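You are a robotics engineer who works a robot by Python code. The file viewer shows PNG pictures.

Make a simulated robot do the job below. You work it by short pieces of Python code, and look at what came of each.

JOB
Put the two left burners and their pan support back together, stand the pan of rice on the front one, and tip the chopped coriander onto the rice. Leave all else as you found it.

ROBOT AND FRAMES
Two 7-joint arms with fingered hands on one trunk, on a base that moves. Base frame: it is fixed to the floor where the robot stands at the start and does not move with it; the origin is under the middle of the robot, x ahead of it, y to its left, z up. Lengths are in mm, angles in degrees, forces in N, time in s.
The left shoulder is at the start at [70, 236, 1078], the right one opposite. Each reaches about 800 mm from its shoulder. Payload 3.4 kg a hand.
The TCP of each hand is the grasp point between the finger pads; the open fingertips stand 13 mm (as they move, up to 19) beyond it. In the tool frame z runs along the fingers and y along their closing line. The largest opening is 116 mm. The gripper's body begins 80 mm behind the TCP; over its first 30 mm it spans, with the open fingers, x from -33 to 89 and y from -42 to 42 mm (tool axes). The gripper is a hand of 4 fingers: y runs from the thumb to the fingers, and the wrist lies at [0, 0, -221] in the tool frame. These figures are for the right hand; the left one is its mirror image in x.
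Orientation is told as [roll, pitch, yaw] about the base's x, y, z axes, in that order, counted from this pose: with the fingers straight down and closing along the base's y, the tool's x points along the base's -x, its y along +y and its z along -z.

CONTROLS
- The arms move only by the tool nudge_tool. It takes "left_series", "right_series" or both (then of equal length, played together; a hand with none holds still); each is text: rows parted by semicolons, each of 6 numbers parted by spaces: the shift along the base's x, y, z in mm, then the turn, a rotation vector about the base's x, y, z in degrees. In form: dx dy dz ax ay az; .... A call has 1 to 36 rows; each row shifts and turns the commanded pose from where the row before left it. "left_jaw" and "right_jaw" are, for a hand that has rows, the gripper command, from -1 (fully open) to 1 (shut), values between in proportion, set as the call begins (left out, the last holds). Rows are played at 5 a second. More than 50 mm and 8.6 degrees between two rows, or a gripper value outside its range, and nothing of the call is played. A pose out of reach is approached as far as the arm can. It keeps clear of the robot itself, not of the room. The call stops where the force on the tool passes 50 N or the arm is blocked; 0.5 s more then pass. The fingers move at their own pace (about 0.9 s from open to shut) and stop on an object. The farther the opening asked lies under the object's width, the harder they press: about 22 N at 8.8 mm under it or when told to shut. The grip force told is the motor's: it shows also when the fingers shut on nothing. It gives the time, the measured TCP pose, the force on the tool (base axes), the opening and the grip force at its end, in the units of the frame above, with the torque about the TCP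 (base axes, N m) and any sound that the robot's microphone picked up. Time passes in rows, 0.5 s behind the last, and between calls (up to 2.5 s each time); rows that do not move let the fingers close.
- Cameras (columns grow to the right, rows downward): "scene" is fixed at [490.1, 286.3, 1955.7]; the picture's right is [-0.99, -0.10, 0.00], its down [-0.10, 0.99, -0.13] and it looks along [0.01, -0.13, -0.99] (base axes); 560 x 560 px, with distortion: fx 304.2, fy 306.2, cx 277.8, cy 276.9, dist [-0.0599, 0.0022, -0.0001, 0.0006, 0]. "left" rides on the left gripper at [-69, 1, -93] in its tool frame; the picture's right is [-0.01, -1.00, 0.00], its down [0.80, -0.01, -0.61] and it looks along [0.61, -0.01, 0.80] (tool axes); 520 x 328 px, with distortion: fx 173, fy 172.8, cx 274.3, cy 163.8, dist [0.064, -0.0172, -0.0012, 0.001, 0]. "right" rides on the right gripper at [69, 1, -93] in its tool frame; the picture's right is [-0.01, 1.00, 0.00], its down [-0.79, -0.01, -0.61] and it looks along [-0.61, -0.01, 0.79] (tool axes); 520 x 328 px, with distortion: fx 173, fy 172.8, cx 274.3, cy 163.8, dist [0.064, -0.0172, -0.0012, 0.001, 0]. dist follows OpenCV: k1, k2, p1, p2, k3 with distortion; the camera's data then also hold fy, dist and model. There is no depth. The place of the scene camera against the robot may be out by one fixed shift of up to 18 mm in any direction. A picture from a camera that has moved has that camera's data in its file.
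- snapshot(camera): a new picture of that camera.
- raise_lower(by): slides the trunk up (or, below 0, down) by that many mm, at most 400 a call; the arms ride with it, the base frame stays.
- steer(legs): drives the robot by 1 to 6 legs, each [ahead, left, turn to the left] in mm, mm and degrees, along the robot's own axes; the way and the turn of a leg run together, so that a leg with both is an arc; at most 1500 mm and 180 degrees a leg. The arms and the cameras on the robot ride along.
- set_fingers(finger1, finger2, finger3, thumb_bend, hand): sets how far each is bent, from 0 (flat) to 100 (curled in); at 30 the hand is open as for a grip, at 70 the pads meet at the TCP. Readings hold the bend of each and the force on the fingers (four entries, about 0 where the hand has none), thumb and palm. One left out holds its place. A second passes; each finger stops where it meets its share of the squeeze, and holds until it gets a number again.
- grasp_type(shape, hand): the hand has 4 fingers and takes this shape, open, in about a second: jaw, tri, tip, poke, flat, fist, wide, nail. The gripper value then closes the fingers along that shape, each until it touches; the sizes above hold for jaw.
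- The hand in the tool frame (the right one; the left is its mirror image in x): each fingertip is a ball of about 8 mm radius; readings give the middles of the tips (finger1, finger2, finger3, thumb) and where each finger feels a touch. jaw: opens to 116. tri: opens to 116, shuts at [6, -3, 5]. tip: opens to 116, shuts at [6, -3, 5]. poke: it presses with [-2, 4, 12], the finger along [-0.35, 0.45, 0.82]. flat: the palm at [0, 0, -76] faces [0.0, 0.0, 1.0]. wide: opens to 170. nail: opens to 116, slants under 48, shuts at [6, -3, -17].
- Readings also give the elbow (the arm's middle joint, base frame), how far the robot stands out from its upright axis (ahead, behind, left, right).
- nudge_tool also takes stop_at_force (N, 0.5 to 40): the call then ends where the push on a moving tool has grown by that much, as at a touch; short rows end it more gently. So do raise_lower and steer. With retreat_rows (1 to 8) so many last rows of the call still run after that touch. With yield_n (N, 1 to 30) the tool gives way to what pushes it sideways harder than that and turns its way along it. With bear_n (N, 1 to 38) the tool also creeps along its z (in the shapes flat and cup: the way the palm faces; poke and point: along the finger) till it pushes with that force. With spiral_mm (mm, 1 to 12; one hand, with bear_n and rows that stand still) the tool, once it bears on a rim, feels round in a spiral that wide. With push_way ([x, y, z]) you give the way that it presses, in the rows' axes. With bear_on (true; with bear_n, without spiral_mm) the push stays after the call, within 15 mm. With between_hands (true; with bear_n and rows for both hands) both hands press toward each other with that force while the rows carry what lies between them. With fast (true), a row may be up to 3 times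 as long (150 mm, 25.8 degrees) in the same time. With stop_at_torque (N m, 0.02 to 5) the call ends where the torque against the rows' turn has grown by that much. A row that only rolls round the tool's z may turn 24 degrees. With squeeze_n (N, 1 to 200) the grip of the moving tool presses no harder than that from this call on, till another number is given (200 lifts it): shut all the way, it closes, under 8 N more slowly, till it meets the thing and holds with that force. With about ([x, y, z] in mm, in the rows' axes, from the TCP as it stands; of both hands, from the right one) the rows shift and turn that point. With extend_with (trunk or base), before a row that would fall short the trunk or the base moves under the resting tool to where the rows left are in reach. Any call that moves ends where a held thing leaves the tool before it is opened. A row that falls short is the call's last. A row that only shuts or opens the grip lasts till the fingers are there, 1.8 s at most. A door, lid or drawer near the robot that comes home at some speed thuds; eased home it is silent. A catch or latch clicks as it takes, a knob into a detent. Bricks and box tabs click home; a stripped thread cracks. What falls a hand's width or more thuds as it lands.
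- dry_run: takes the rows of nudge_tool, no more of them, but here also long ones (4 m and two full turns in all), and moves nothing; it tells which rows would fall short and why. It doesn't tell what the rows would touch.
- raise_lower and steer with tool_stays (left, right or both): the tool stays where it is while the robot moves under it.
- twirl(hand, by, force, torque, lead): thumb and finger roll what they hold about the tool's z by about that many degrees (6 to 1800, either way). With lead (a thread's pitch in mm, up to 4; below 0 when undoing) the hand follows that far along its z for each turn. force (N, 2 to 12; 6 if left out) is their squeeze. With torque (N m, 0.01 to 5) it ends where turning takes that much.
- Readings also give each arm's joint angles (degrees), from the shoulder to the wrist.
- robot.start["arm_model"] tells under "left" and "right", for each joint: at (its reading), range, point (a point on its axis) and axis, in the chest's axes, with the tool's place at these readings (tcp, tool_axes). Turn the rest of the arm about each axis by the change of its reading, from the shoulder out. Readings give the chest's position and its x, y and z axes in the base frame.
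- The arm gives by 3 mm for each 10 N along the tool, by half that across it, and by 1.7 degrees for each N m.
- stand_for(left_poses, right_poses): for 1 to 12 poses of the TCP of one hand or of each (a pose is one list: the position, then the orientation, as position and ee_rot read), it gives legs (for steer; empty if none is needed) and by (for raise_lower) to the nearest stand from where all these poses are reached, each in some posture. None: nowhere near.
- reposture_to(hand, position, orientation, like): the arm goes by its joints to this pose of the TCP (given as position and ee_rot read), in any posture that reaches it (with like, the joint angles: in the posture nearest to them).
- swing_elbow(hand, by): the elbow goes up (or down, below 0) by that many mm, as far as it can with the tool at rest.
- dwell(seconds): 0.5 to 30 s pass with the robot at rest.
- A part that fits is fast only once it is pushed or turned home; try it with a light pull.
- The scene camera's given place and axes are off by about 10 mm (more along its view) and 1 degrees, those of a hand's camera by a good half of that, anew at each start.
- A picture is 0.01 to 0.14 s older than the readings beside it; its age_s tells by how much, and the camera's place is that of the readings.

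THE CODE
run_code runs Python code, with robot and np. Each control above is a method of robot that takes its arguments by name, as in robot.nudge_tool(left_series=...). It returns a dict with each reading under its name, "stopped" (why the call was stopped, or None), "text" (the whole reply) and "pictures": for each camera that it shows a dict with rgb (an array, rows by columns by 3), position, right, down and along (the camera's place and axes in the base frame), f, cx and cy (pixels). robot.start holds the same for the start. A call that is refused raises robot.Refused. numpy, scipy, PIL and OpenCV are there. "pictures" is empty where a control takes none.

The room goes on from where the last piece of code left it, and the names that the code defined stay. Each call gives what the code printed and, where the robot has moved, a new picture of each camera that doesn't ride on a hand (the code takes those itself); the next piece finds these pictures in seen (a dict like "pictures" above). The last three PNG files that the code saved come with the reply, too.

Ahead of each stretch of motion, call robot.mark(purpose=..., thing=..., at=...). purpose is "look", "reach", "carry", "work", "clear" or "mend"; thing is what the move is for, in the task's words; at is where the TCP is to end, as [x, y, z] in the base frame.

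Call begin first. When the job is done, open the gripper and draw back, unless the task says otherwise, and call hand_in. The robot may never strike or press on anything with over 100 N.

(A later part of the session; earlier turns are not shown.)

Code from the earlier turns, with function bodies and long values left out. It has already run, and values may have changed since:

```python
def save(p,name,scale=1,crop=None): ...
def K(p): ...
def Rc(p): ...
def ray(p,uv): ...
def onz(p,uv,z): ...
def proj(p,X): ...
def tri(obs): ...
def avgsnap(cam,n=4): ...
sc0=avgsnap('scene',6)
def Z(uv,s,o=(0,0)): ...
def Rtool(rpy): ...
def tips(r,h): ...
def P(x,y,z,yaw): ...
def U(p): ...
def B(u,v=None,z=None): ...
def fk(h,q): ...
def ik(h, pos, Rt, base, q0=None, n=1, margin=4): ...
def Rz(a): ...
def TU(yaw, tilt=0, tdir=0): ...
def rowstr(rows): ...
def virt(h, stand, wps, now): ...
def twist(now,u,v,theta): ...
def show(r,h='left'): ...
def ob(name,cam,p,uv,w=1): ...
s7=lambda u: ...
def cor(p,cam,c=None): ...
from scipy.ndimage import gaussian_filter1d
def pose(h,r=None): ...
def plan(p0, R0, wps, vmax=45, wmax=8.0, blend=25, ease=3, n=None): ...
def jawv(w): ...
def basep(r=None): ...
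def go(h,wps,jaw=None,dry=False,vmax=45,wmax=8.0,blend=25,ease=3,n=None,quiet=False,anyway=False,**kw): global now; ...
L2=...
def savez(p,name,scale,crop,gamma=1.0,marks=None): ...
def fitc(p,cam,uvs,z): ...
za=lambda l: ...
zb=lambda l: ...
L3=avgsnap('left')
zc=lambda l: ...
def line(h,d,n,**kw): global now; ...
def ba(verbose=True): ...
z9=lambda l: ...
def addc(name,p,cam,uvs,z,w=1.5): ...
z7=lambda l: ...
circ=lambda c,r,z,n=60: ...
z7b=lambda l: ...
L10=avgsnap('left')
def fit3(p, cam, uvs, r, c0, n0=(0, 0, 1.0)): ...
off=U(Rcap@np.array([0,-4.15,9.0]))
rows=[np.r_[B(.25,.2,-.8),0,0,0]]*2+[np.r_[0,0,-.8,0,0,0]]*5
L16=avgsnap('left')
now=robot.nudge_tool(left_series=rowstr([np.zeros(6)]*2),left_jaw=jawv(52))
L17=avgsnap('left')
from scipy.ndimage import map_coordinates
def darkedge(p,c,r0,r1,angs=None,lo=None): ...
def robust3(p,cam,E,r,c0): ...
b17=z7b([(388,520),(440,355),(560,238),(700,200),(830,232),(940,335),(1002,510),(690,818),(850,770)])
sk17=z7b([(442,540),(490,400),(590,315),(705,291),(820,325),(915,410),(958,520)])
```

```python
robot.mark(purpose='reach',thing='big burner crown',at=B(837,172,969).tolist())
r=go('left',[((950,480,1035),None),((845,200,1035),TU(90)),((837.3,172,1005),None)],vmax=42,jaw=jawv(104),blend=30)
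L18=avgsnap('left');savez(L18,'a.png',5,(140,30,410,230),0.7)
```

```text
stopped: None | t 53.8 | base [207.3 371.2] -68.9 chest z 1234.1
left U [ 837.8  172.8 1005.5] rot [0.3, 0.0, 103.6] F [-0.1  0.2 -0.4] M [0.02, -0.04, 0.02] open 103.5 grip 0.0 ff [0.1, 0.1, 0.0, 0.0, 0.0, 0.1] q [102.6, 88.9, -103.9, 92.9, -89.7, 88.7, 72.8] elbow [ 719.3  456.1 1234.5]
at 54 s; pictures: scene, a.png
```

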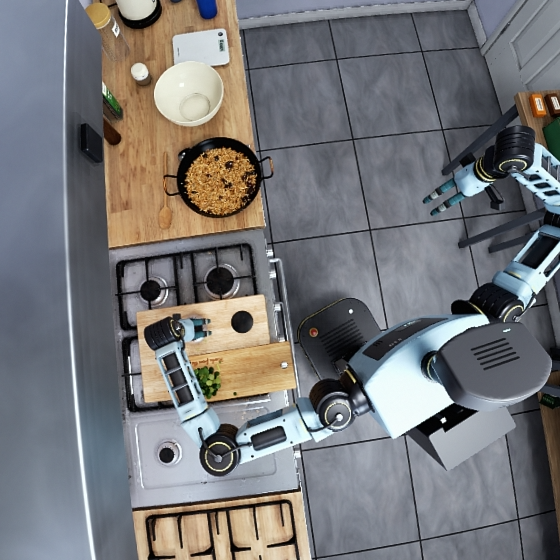

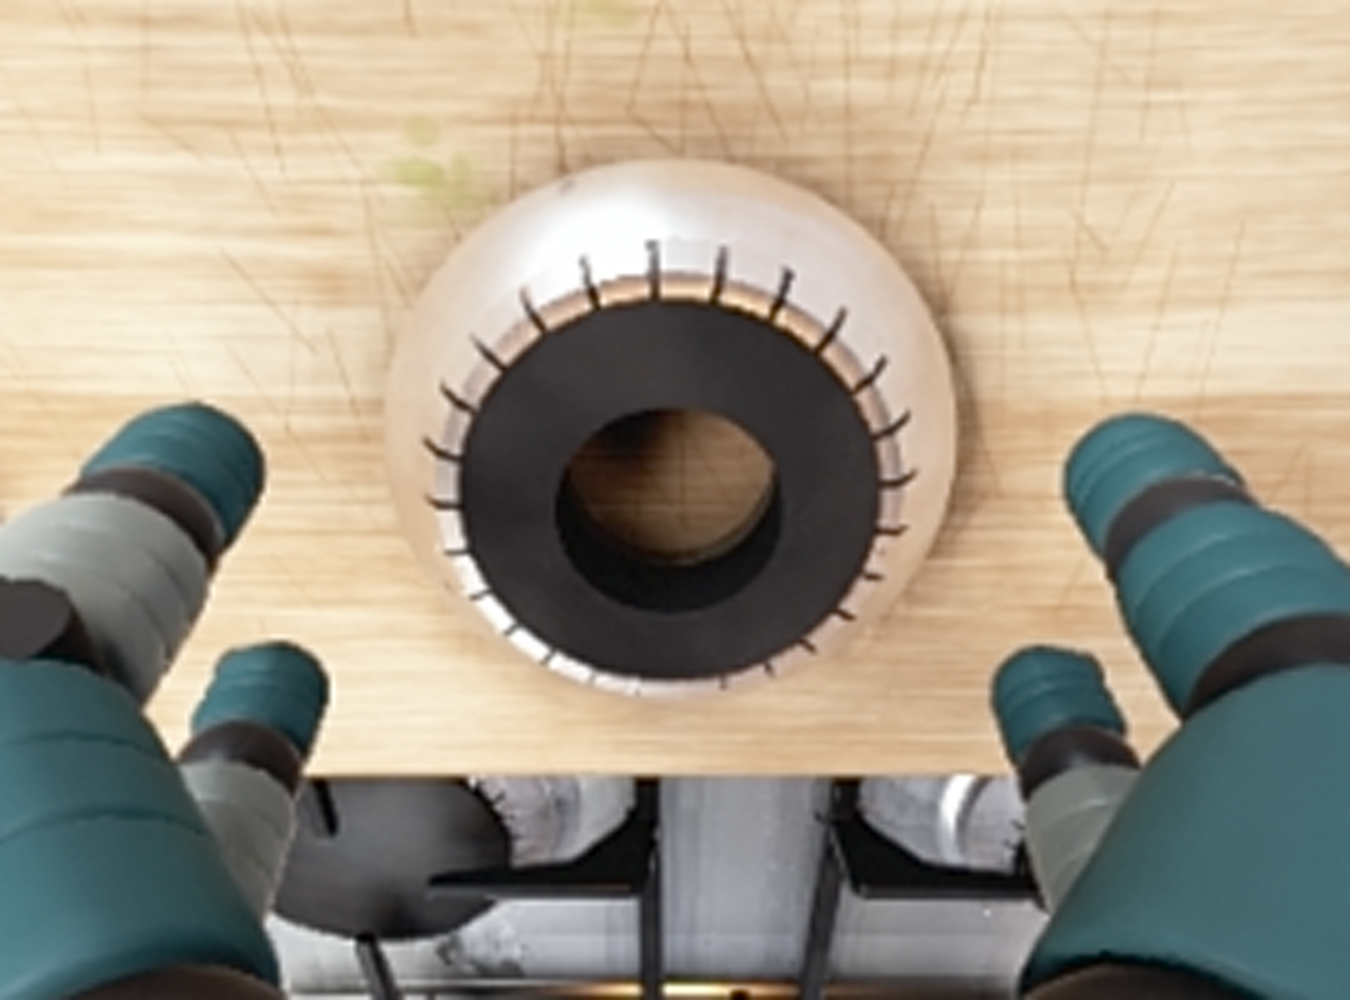

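```python
z5=lambda l:[Z(u,5,(140,30)) for u in l]
rg18=z5([(460,490),(670,298),(880,490),(670,680),(520,352),(820,352),(815,625),(527,627)])
c=fitc(L18,'l',rg18,979.5);print(c)
cur=pose('left')[0]
r=go('left',[((c[0],c[1],974),None)],vmax=12,ease=2,quiet=True)
now=robot.nudge_tool(left_series=rowstr([np.r_[0,0,-1.2,0,0,0]]*8),stop_at_force=2.5);show(now)
if abs(pose('left')[0][2]-969.5)<3:
    now=robot.nudge_tool(left_series=rowstr([np.r_[0,0,.3,0,0,0]]+[np.zeros(6)]*4),left_jaw=1,squeeze_n=12);show(now)
L19=avgsnap('left');savez(L19,'a.png',5,(140,30,410,230),0.7)
```

```text
[837.2 170.9  33.6   0.2]
stopped: stopped in row 8 (left hand): the force on the tool changed by as much as was asked; the commanded pose now lies on the row's line, as far along as the tool got | t 57.3 | base [207.3 371.2] -68.9 chest z 1234.1
left U [837.3 171.4 968.1] rot [0.2, 0.0, 103.5] F [-0.3 -0.5  0.8] M [0.01, -0.0, -0.02] open 103.1 grip 0.0 ff [0.2, 0.1, 0.5, 0.0, 0.4, 0.0] q [98.2, 87.9, -105.9, 92.0, -89.9, 82.2, 72.8] elbow [ 722.4  450.  1231.6]
  > left_touch: [-, -, [19.7, -60.5, 11.8], [-19.4, -60.2, 11.7]]
stopped: None | t 58.8 | base [207.3 371.2] -68.9 chest z 1234.1
left U [837.8 171.4 968.6] rot [0.0, 0.1, 103.6] F [0.1 0.6 2.4] M [-0.07, -0.05, 0.01] open 82.4 grip 12.3 ff [11.0, 11.9, 10.7, 0.1, 12.8, 0.0] q [98.3, 87.9, -105.9, 92.0, -89.9, 82.2, 72.8] elbow [ 722.4  450.  1231.6]
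  > left_mean force: [0.19, -0.07, 2.25]
  > left_touch: [[-16.2, 46.6, 2.2], [16.1, 45.0, 3.5], [16.6, -45.5, 3.7], [-17.8, -45.2, 0.7]]
  > right_mean force: [0.11, -0.21, 0.13]
at 59 s; pictures: scene, a.png
```

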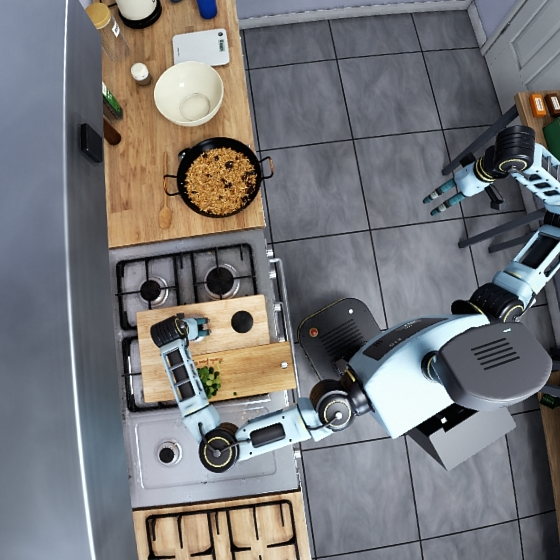

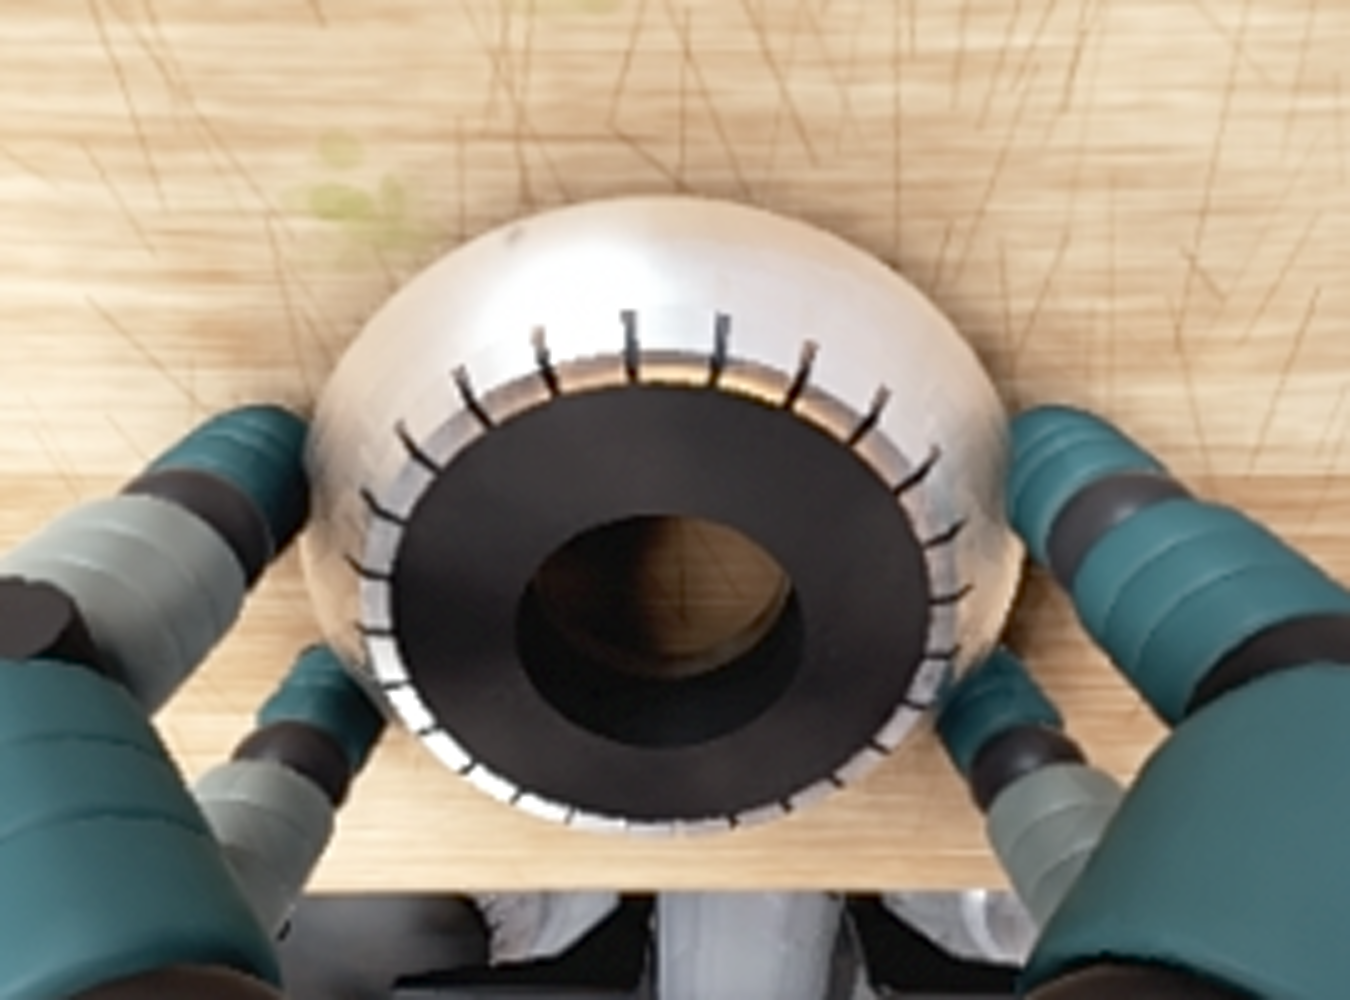

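```python
robot.mark(purpose='carry',thing='big burner crown',at=B(735,576,912).tolist())
r=go('left',[((837.5,172,1040),None)],vmax=22,ease=2)
for sv in (520,550,580):
    stand=(205,sv,-69,0)
    for nm,seq in [('crown',[((837,172+sv-371,1040),TU(90)),((725,470,1035),TU(70)),((712,525,975),TU(65)),((735,576,950),TU(65)),((735,576,905),TU(65)),((735,576,1000),TU(65)),((673,169,1030),TU(90)),((673,169,968),TU(90))]),
                   ('sup',[((837,172+sv-371,1040),TU(90)),((735,576,1000),TU(65)),((835,890,1030),TU(90)),((835,890,925),TU(90)),((835,890,1000),TU(90)),((858,576,1000),TU(90)),((858,576,905),TU(90))])]:
        print(sv,nm,robot.dry_run(left_series=rowstr(virt('left',stand,seq,now)))['text'].split('\n')[0])
```

```text
stopped: None | t 60.4 | base [207.3 371.2] -68.9 chest z 1234.1
left U [ 836.1  170.5 1040.6] rot [0.2, 0.0, 103.6] F [ 0.3  0.4 -0.7] M [-0.03, -0.02, 0.0] open 82.3 grip 12.1 ff [11.9, 11.5, 10.1, 0.1, 12.8, 0.0] q [102.9, 88.6, -98.3, 92.6, -89.3, 94.5, 72.9] elbow [ 719.2  455.6 1237.6]
  > left_touch: [[-16.1, 46.2, 1.6], [15.9, 44.3, 2.2], [16.1, -43.7, 1.0], [-18.1, -45.5, 0.7]]
520 crown left hand would fall short: row 6 (row 6: joint 2 at its end (1 is at the shoulder); short by 21.0 mm and 0.0 degrees; another posture of the arm reaches the last pose; with extend_with the robot looks for a place from which the rows are in reach)
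520 sup every row is in reach
550 crown every row is in reach
550 sup every row is in reach
580 crown every row is in reach
580 sup every row is in reach
at 60 s; pictures: scene
```

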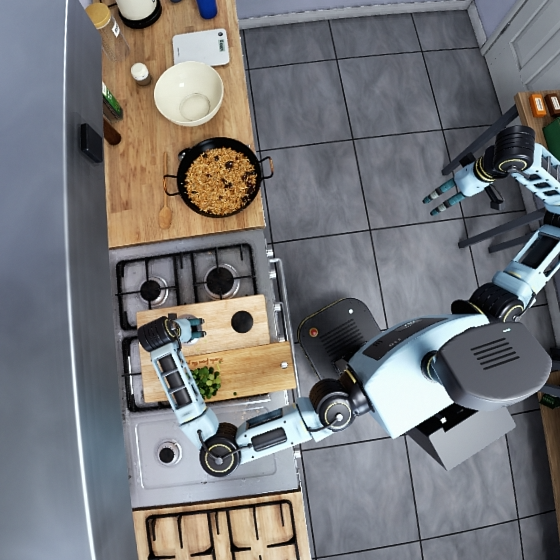

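```python
now=robot.steer(legs=[twist(now,204,585,-69)]);show(now)
r=go('left',[((735,490,1030),TU(70)),((708,518,985),TU(65))],vmax=30,blend=25)
if r: L20=avgsnap('left');savez(L20,'a.png',3,(0,0,520,328),0.9);savez(L20,'b.png',9,(205,0,345,110),1.0)
```

```text
stopped: None | t 62.9 | base [203.5 576.9] -68.8 chest z 1234.0
left U [ 833.   383.1 1040.3] rot [0.2, -0.1, 103.5] F [-1.1 -0.4 -0.6] M [0.02, -0.04, -0.01] open 82.3 grip 11.6 ff [11.7, 11.7, 10.2, 0.0, 12.8, 0.0] q [102.8, 88.5, -98.3, 92.5, -89.3, 94.5, 72.9] elbow [ 715.   665.6 1238.4]
  > left_touch: [[-16.8, 45.6, 0.8], [17.5, 43.4, 2.9], [16.4, -43.2, 1.4], [-18.2, -45.2, 0.4]]
stopped: None | t 66.3 | base [203.5 576.9] -68.8 chest z 1234.9
left U [708.7 518.1 983.3] rot [-0.1, 0.1, 78.6] F [ 0.2  0.4 -0.2] M [-0.01, 0.01, 0.02] open 81.1 grip 11.4 ff [12.9, 12.4, 11.3, 0.0, 14.1, 0.1] q [99.3, 125.8, -102.2, 135.4, -97.2, 90.4, 54.0] elbow [ 620.   812.4 1204.9]
  > left_touch: [[-15.8, 45.9, 1.3], [16.8, 43.9, 2.4], [16.2, -43.6, 0.7], [-17.8, -45.1, 0.9]]
at 66 s; pictures: scene, a.png, b.png
```

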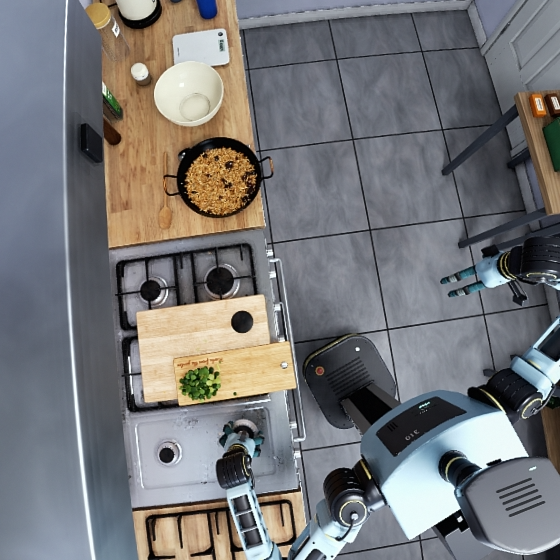

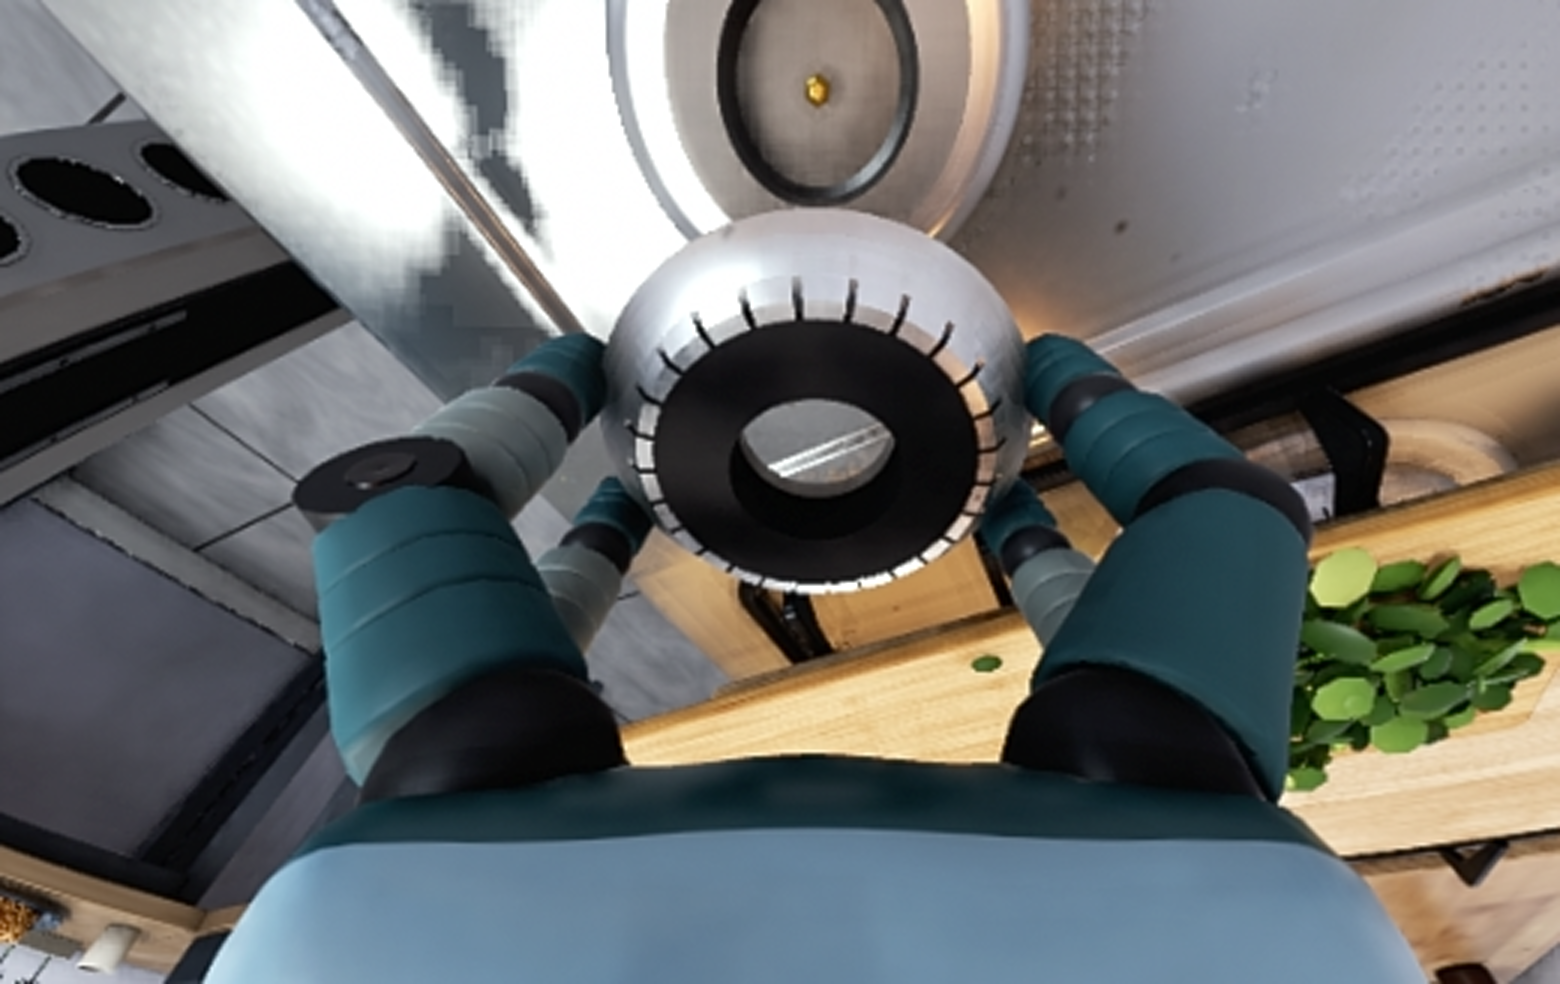

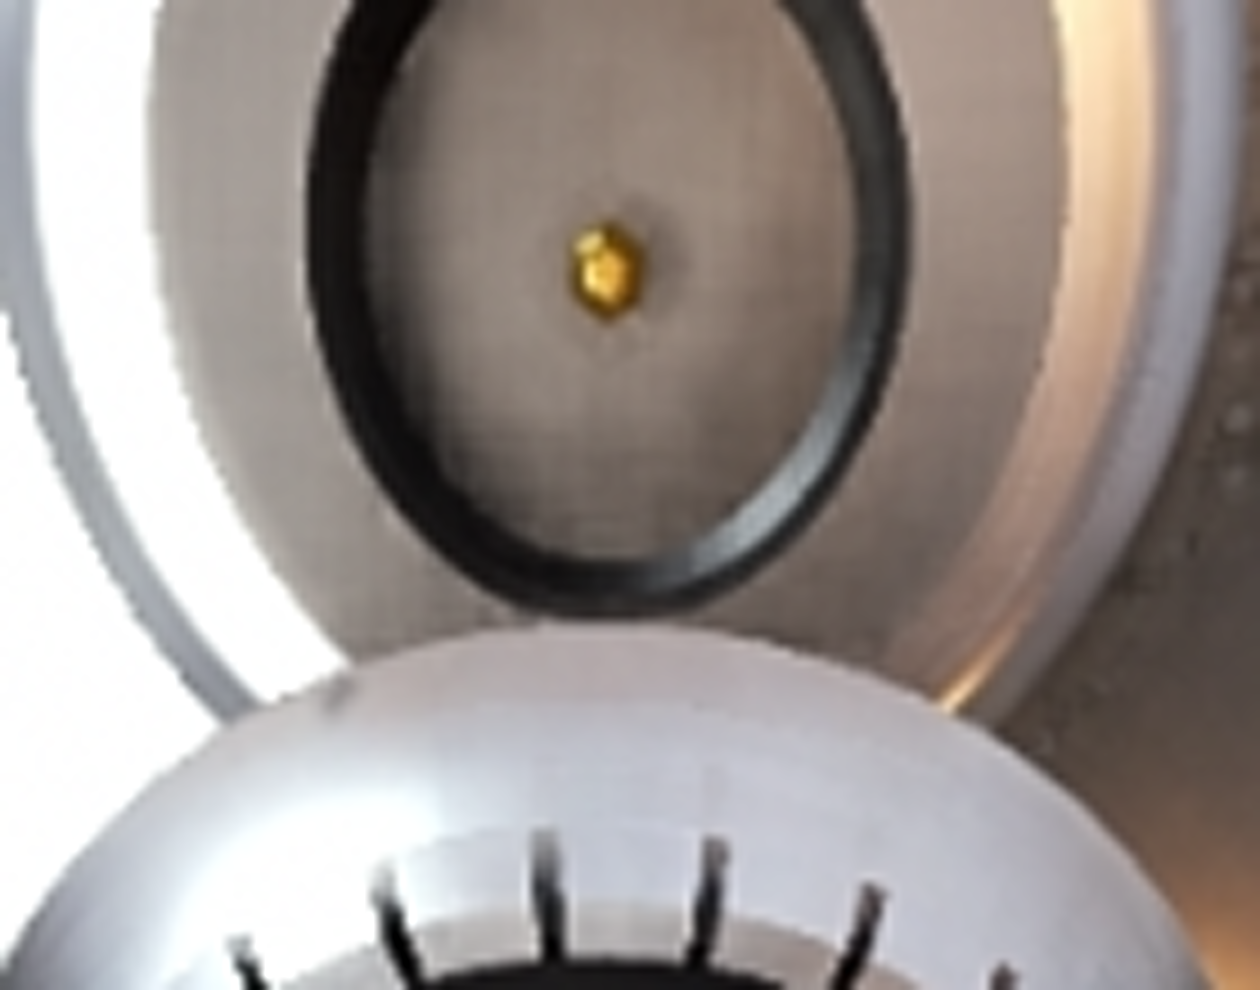

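```python
fh20=z9([(348,5),(305,210),(335,400),(420,540),(520,607),(620,620),(720,595),(830,485),(895,350),(912,210),(862,5)])
print('seat',fitc(L20,'l',fh20,903))
rg20=[Z(u,3) for u in [(654,455),(700,355),(815,320),(930,355),(979,455),(930,545),(815,581),(703,547)]]
p=pose('left')[0]
for dz in (10,11,12,13): print(dz,fitc(L20,'l',rg20,p[2]+dz)-np.r_[p[:2],0,0])
E=darkedge(L20,Z((816,450),3),38,62);print(robust3(L20,'l',E,33.7,p+[0,0,12]),p)
```

```text
seat [733.1 574.3  27.1   0.2]
10 [-2.1 -0.3 34.1  0.4]
11 [-1.8  0.3 33.7  0.4]
12 [-1.5  1.  33.3  0.4]
13 [-1.1  1.6 33.   0.4]
(array([707.1, 518.5, 995.4]), [-0.008, -0.007, 1.0], np.float64(0.07), 47) [708.7 518.1 983.3]
at 66 s; pictures: none, as the robot has not moved
```

```python
r=go('left',[((734.8,574.2,955),None),((734.8,574.2,925),None)],vmax=20,ease=2,blend=10)
L21=avgsnap('left');savez(L21,'a.png',6,(160,30,390,220),0.9)
```

```text
stopped: None | t 68.4 | base [203.5 576.9] -68.8 chest z 1237.9
left U [733.6 575.4 926.5] rot [-0.1, 0.1, 78.6] F [-0.3 -0.1 -0.8] M [0.0, 0.01, -0.03] open 81.0 grip 12.4 ff [13.1, 12.1, 11.5, 0.0, 14.0, 0.1] q [97.7, 135.0, -112.0, 129.5, -104.9, 80.7, 40.6] elbow [ 583.5  837.2 1204.6]
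  > left_touch: [[-17.1, 46.8, 0.5], [17.4, 44.4, 1.0], [16.2, -44.1, 0.7], [-17.9, -45.1, 1.4]]
at 68 s; pictures: scene, a.png
```

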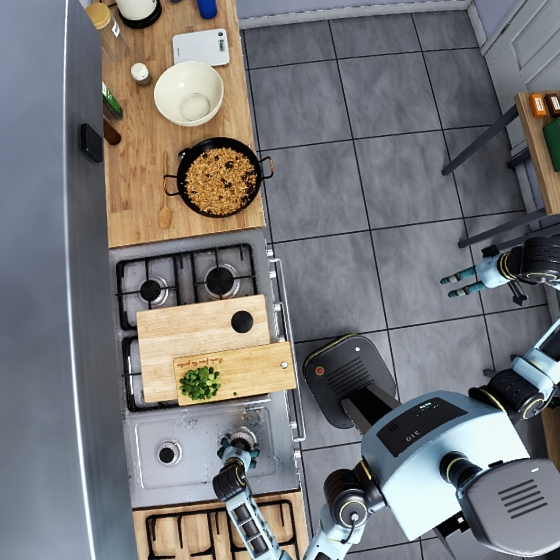

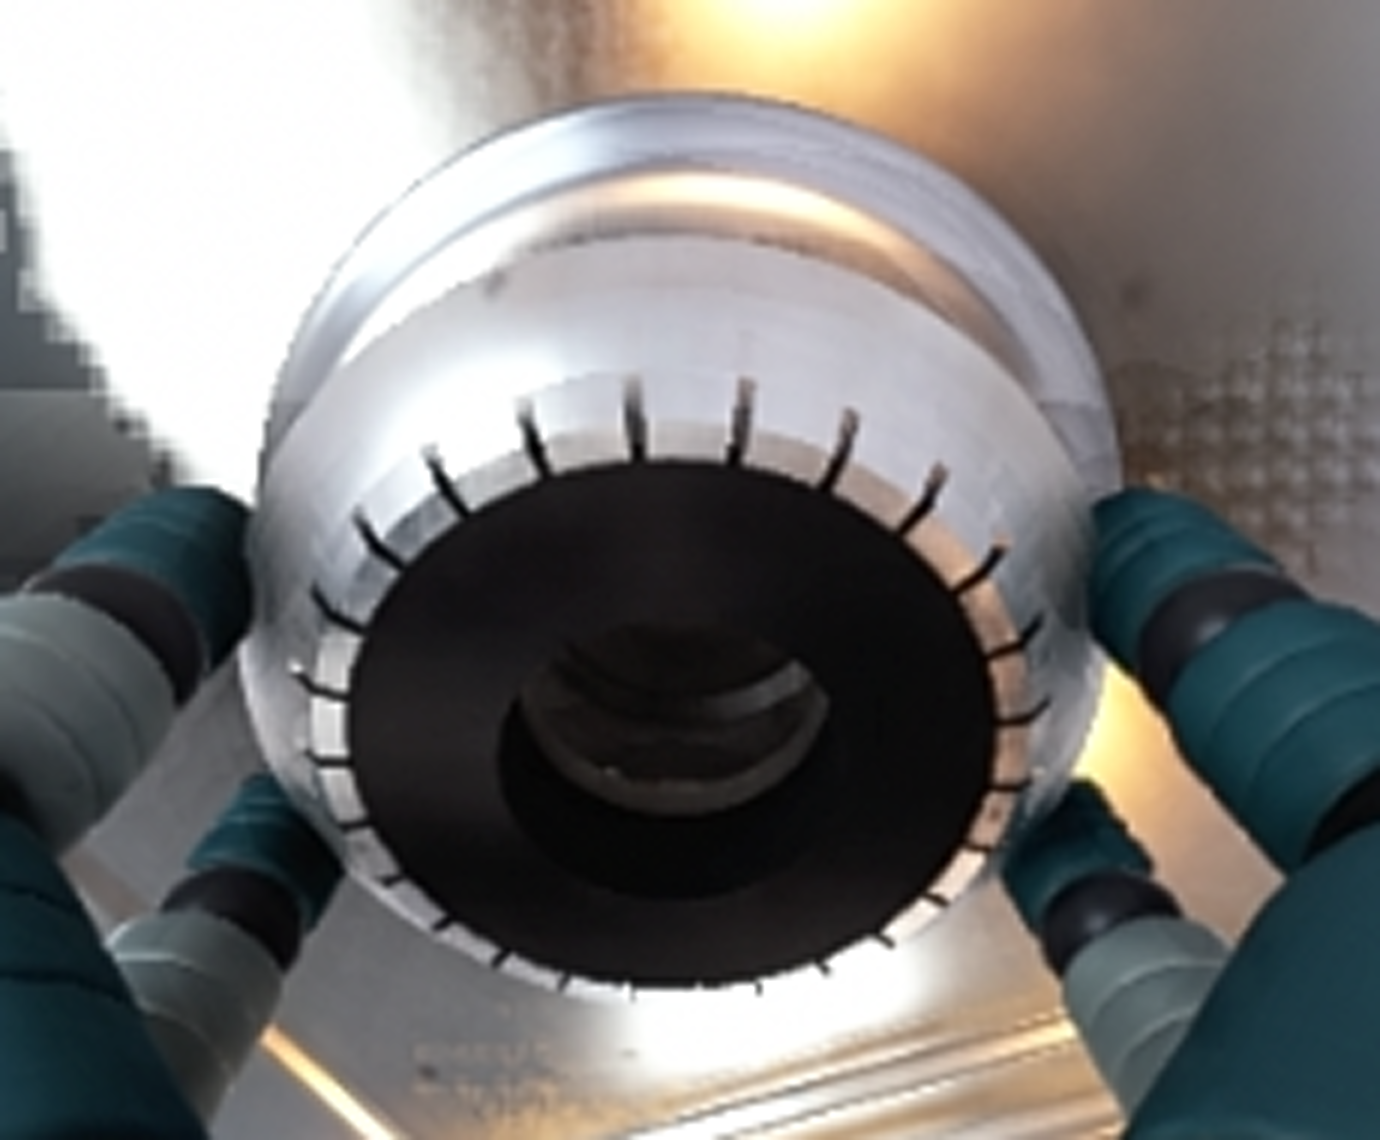

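```python
z6=lambda l:[Z(u,6,(160,30)) for u in l]
b21=z6([(258,490),(285,362),(360,238),(470,148),(580,104),(690,92),(800,104),(920,160),(1020,248),(1090,360),(1123,480)])
b20=[Z(u,3) for u in [(607,5),(612,70),(640,160),(690,238),(1031,5),(1027,90),(995,180),(948,240)]]
for z in (892,895,898): print(z,fitc(L21,'l',b21,z),fitc(L20,'l',b20,z))
p=pose('left')[0];E=darkedge(L21,Z((816,450),3),38,62);print(robust3(L21,'l',E,33.7,p+[0,0,12]),p)
```

```text
892 [733.5 572.1  59.    0.3] [734.3 574.4  58.4   0.4]
895 [734.1 573.5  57.7   0.3] [734.3 574.4  57.5   0.4]
898 [734.7 574.9  56.4   0.3] [734.3 574.5  56.6   0.4]
(array([733.4, 576.5, 938.7]), [-0.003, -0.007, 1.0], np.float64(0.07), 49) [733.6 575.4 926.5]
at 68 s; pictures: none, as the robot has not moved
```

```python
rows=[np.r_[B(.55,-.9,-3.5),0,0,0]]*2+[np.r_[0,0,-1.4,0,0,0]]*13
now=robot.nudge_tool(left_series=rowstr(rows),stop_at_force=3);show(now)
L22=avgsnap('left');savez(L22,'a.png',6,(160,30,390,220),0.9)
```

```text
stopped: stopped in row 10 (left hand): the force on the tool changed by as much as was asked; the commanded pose now lies on the row's line, as far along as the tool got | t 70.8 | base [203.5 576.9] -68.8 chest z 1237.8
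left U [734.5 574.1 912.1] rot [0.0, 0.1, 78.6] F [ 1.  -0.6  0. ] M [-0.0, 0.04, -0.01] open 82.0 grip 12.2 ff [13.2, 12.6, 11.6, 0.1, 13.6, 0.1] q [97.2, 133.4, -114.6, 128.0, -106.1, 78.0, 41.1] elbow [ 588.6  832.7 1205.8]
  > left_touch: [[-16.2, 46.2, 2.2], [16.1, 43.4, 2.3], [15.8, -43.2, 0.5], [-17.0, -44.8, 1.2]]
at 71 s; pictures: scene, a.png
```

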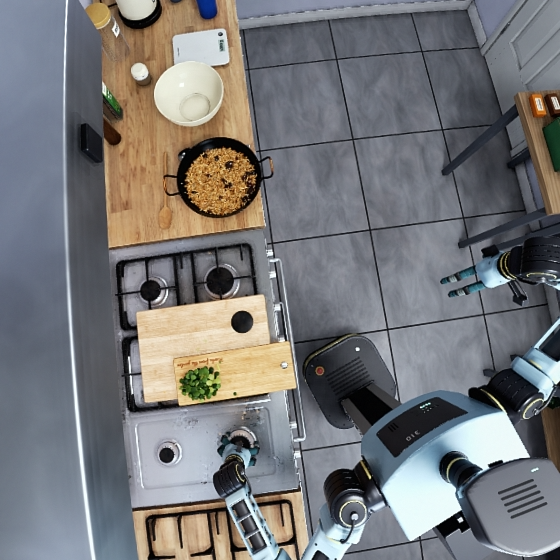

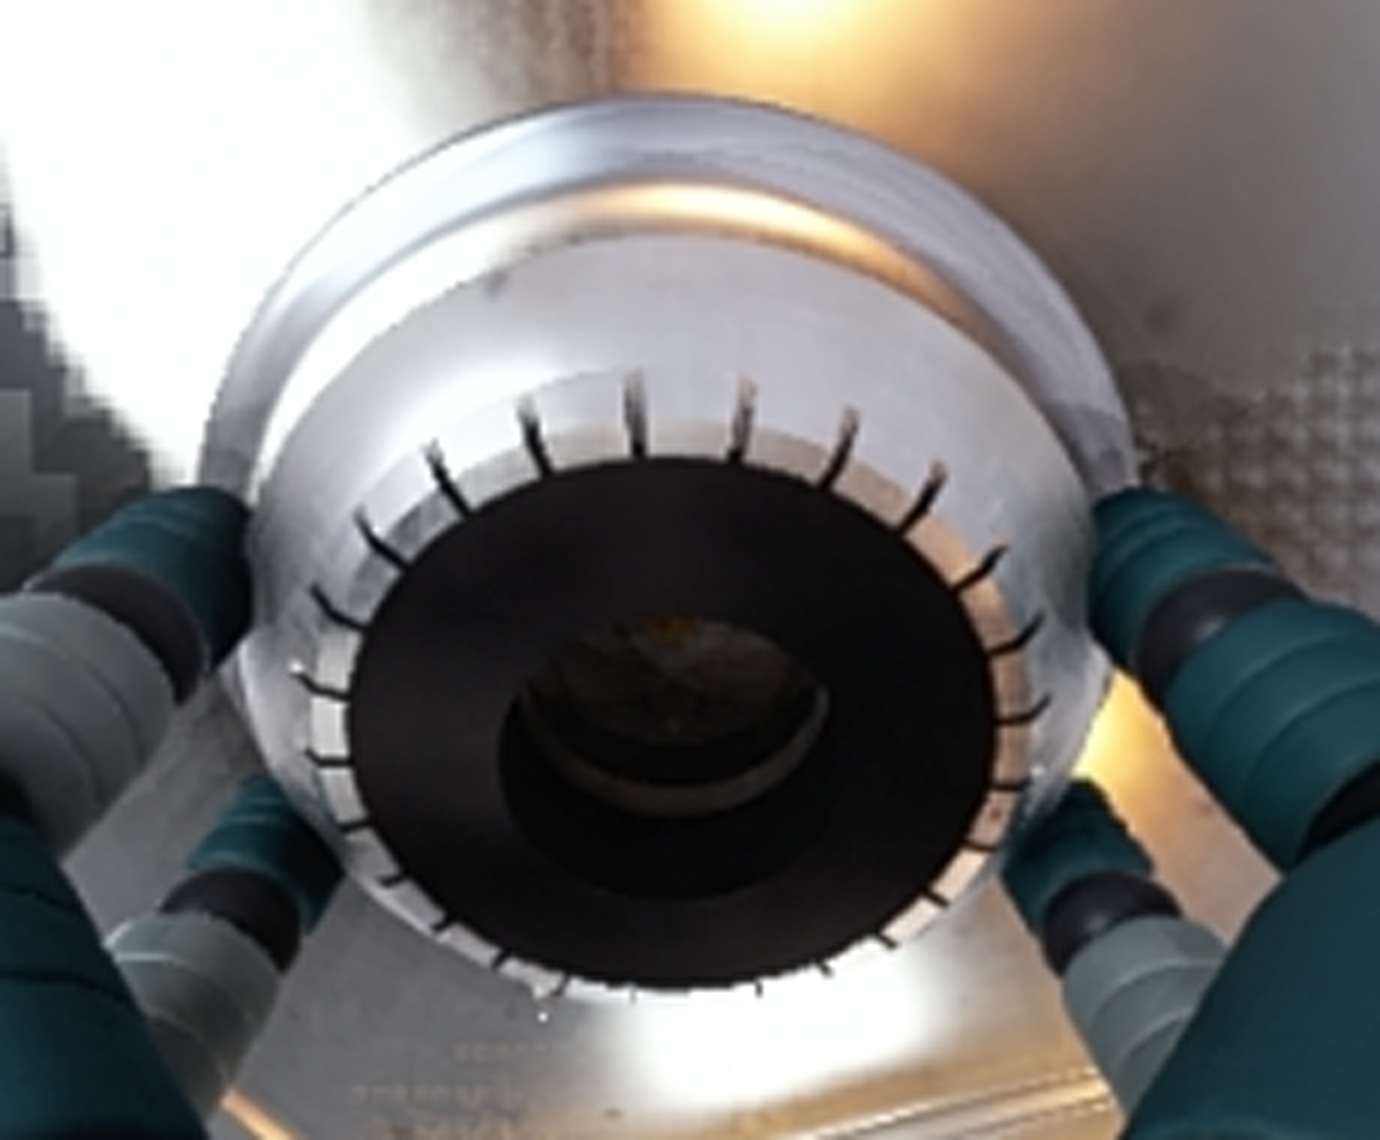

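```python
b22=z6([(197,480),(235,350),(330,222),(450,140),(560,104),(670,92),(790,106),(910,158),(1020,240),(1100,355),(1140,470)])
p=pose('left')[0];E=darkedge(L22,Z((816,450),3),38,62);cc=robust3(L22,'l',E,33.8,p+[0,0,12]);bb_=fitc(L22,'l',b22,896);print(cc,bb_,fitc(L22,'l',b22,898))
if np.linalg.norm(cc[0][:2]-bb_[:2])<1.6:
    robot.mark(purpose='clear',thing='big burner crown',at=B(734,572,975).tolist())
    now=robot.nudge_tool(left_series=rowstr([np.zeros(6)]*2),left_jaw=jawv(97))
    r=go('left',[((734,573,975),None)],vmax=20,ease=2)
    L23=avgsnap('left');savez(L23,'a.png',6,(160,10,390,200),0.9)
```

```text
(array([734.8, 574.2, 924.2]), [-0.001, 0.001, 1.0], np.float64(0.07), 46) [733.9 573.5  57.5   0.1] [734.4 574.5  56.5   0.1]
stopped: None | t 73.6 | base [203.5 576.9] -68.8 chest z 1240.6
left U [734.2 572.1 975.4] rot [-0.2, 0.1, 78.6] F [ 0.8 -0.5  0.6] M [0.01, 0.01, 0.0] open 97.6 grip 0.2 ff [0.0, 0.1, 0.1, 0.1, 0.0, 0.0] q [98.2, 135.5, -103.1, 131.5, -99.3, 88.2, 40.6] elbow [ 583.8  839.2 1211.7]
at 74 s; pictures: scene, a.png
```

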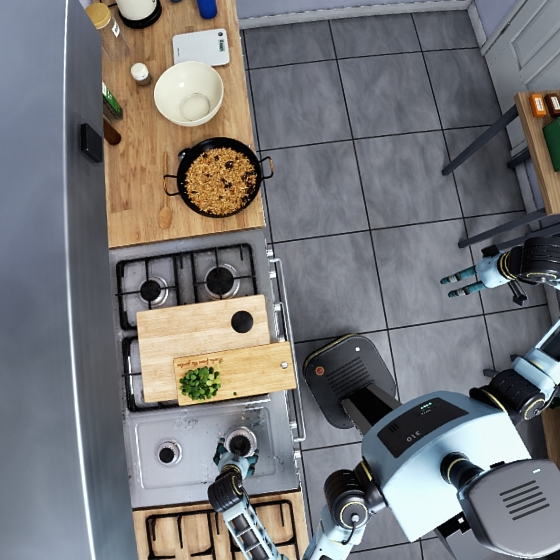

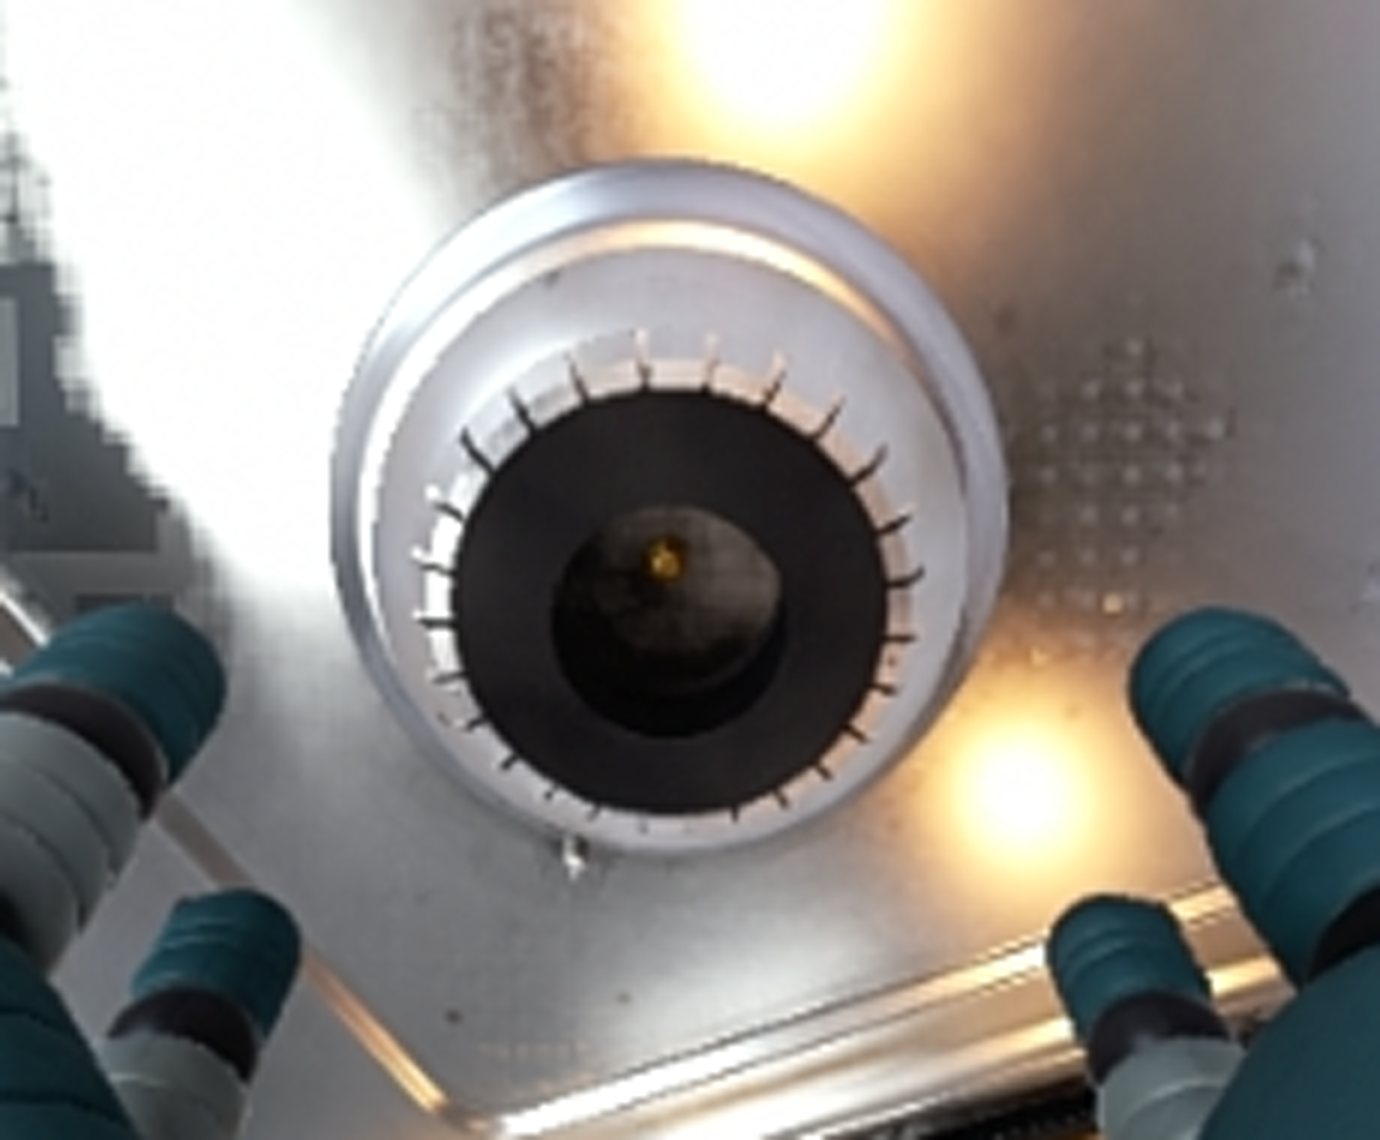

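```python
E=darkedge(L23,Z((670,603),6,(160,10)),30,41);print(robust3(L23,'l',E,33.8,[734,574,916]))
robot.mark(purpose='reach',thing='big burner cap',at=B(673,169,969).tolist())
r=go('left',[((722,500,1020),None),((678,215,1020),TU(90)),((673,169,995),None)],vmax=42,jaw=jawv(84),blend=30)
L24=avgsnap('left');savez(L24,'a.png',6,(160,30,390,220),0.6)
E=darkedge(L24,proj(cor(L24,'l'),B(673,168,961))[0],36,58,angs=np.arange(0,360,5));print(fitc(L24,'l',E,961),robust3(L24,'l',E,37,[673,169,961]))
```

```text
(array([735.4, 575.5, 920. ]), [0.005, -0.006, 1.0], np.float64(0.06), 48)
stopped: None | t 77.0 | base [203.5 576.9] -68.8 chest z 1237.2
left U [672.4 168.5 992.8] rot [0.2, 0.0, 103.5] F [0.2 0.6 1.4] M [-0.04, -0.01, -0.02] open 83.6 grip 0.1 ff [0.1, 0.0, 0.1, 0.1, 0.1, 0.1] q [94.8, 47.1, -101.1, 78.0, -85.1, 83.2, 99.1] elbow [ 691.   473.3 1248.3]
[673.1 166.3  38.1   2.5] (array([673. , 168.4, 961.5]), [0.003, 0.037, 0.999], np.float64(0.14), 64)
at 77 s; pictures: scene, a.png
```

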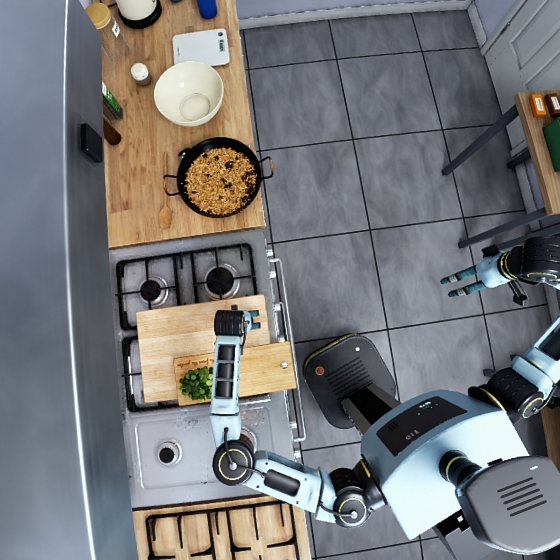

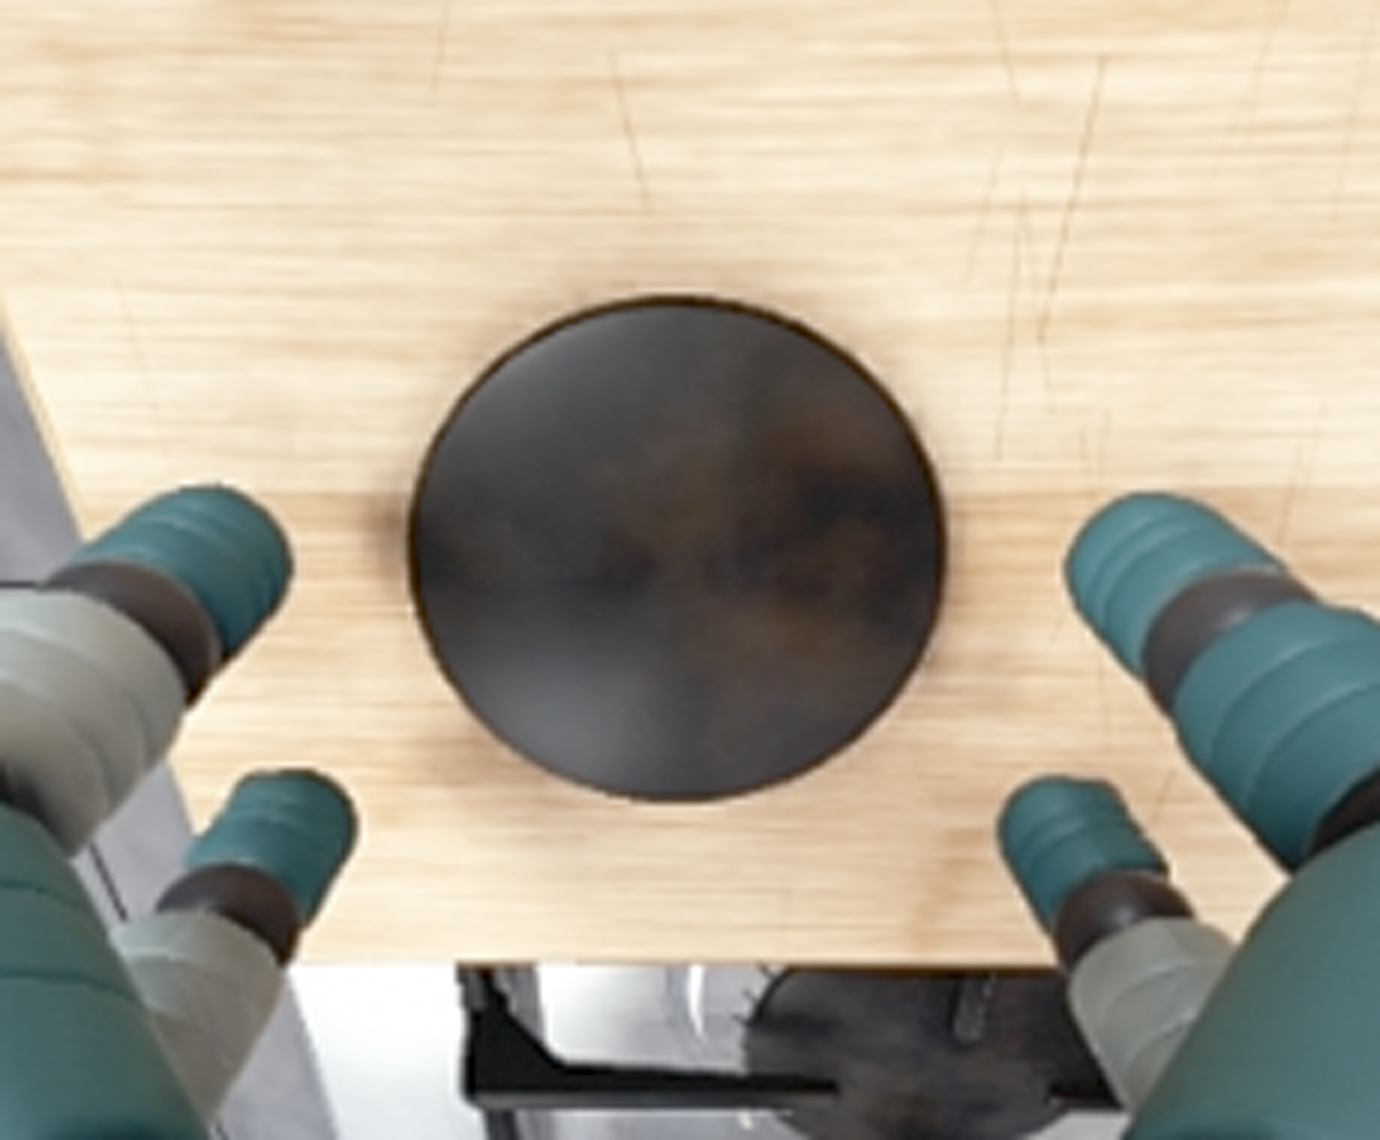

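```python
z6b=lambda l:[Z(u,6,(160,10)) for u in l]
b23=z6b([(330,510),(362,345),(450,232),(560,172),(665,156),(780,177),(890,245),(975,360),(1009,510),(975,660),(880,775),(690,855),(500,815),(380,680)])
sk23=z6b([(376,530),(410,400),(500,297),(665,248),(830,300),(925,405),(966,530)])
for z in (894,896,898,900): print(z,fitc(L23,'l',b23,z))
for z in (902,905,908): print(z,fitc(L23,'l',sk23,z))
# right rear cap from the earlier close views
rr3=[Z(u,4,(130,40)) for u in [(540,648),(521,682),(530,706),(570,740),(620,749),(670,738),(708,708),(717,682),(703,650)]]
rr2=[Z(u,14,(235,155)) for u in [(398,400),(430,290),(520,222),(620,188),(780,195),(880,240),(945,330),(955,400),(850,555),(680,598),(520,560)]]
for z in (914,917,920,923): print(z,fitc(L3,'l',rr3,z),fitc(L2,'l',rr2,z),U(onz(cor(sc0,'s'),Z((318,491),7,(105,220)),z)))
```

```text
894 [734.4 574.5  58.1   0.6]
896 [734.7 575.1  57.4   0.6]
898 [735.1 575.8  56.8   0.5]
900 [735.4 576.4  56.2   0.5]
902 [734.5 573.8  49.1   0.3]
905 [735.  574.8  48.3   0.3]
908 [735.5 575.9  47.4   0.3]
914 [987.4  13.6  38.3   0.9] [987.4  16.2  37.7   0.6] [989.9  18.8 914. ]
917 [987.1  17.6  37.6   0.8] [987.1  19.2  37.3   0.6] [988.7  19.2 917. ]
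920 [986.8  21.6  36.9   0.8] [986.9  22.1  36.8   0.6] [987.4  19.6 920. ]
923 [986.5  25.6  36.2   0.8] [986.7  25.   36.3   0.6] [986.1  20.  923. ]
at 77 s; pictures: none, as the robot has not moved
```

```python
r=go('left',[((673,168.6,974),None)],vmax=10,ease=2,quiet=True,jaw=jawv(76))
now=robot.nudge_tool(left_series=rowstr([np.r_[0,0,-1.2,0,0,0]]*8),stop_at_force=2.5);show(now)
if abs(pose('left')[0][2]-969.5)<3.5:
    now=robot.nudge_tool(left_series=rowstr([np.zeros(6)]*6),left_jaw=1,squeeze_n=5,bear_n=6);show(now);print(now['left_fingertips'])
L25=avgsnap('left');savez(L25,'a.png',6,(160,30,390,220),0.6)
```

```text
stopped: stopped in row 8 (left hand): the force on the tool changed by as much as was asked; the commanded pose now lies on the row's line, as far along as the tool got | t 80.5 | base [203.5 576.9] -68.8 chest z 1237.2
left U [674.  167.9 969.4] rot [-0.1, 0.0, 103.7] F [-0.5 -0.4  1.5] M [-0.02, -0.1, -0.03] open 75.8 grip 0.1 ff [0.0, 0.0, 1.0, 0.1, 0.6, 0.0] q [92.3, 46.6, -101.7, 77.1, -86.2, 80.6, 98.9] elbow [ 692.3  470.4 1240.4]
  > left_touch: [-, -, [18.9, -51.1, 13.9], [-15.1, -51.3, 12.8]]
stopped: None | t 82.7 | base [203.5 576.9] -68.8 chest z 1236.9
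left U [673.8 167.7 969.6] rot [-0.1, 0.0, 103.6] F [ 0.7 -0.4  6.3] M [0.04, -0.04, -0.06] open 61.9 grip 4.9 ff [5.2, 5.6, 4.7, 0.0, 7.0, 0.1] q [92.3, 46.5, -101.6, 76.7, -86.1, 80.6, 98.6] elbow [ 690.4  470.9 1241.3]
  > left_mean force: [-0.07, 0.39, 6.4]
  > left_touch: [[-16.8, 36.3, 7.2], [15.3, 35.3, 7.1], [16.3, -34.8, 6.2], [-18.2, -37.7, 9.0]]
  > right_mean force: [0.11, -0.03, -0.14]
[[-19.7, 40.4, 4.2], [18.3, 38.1, 5.2], [19.0, -36.9, 4.4], [-18.8, -40.3, 5.2]]
at 83 s; pictures: scene, a.png
```

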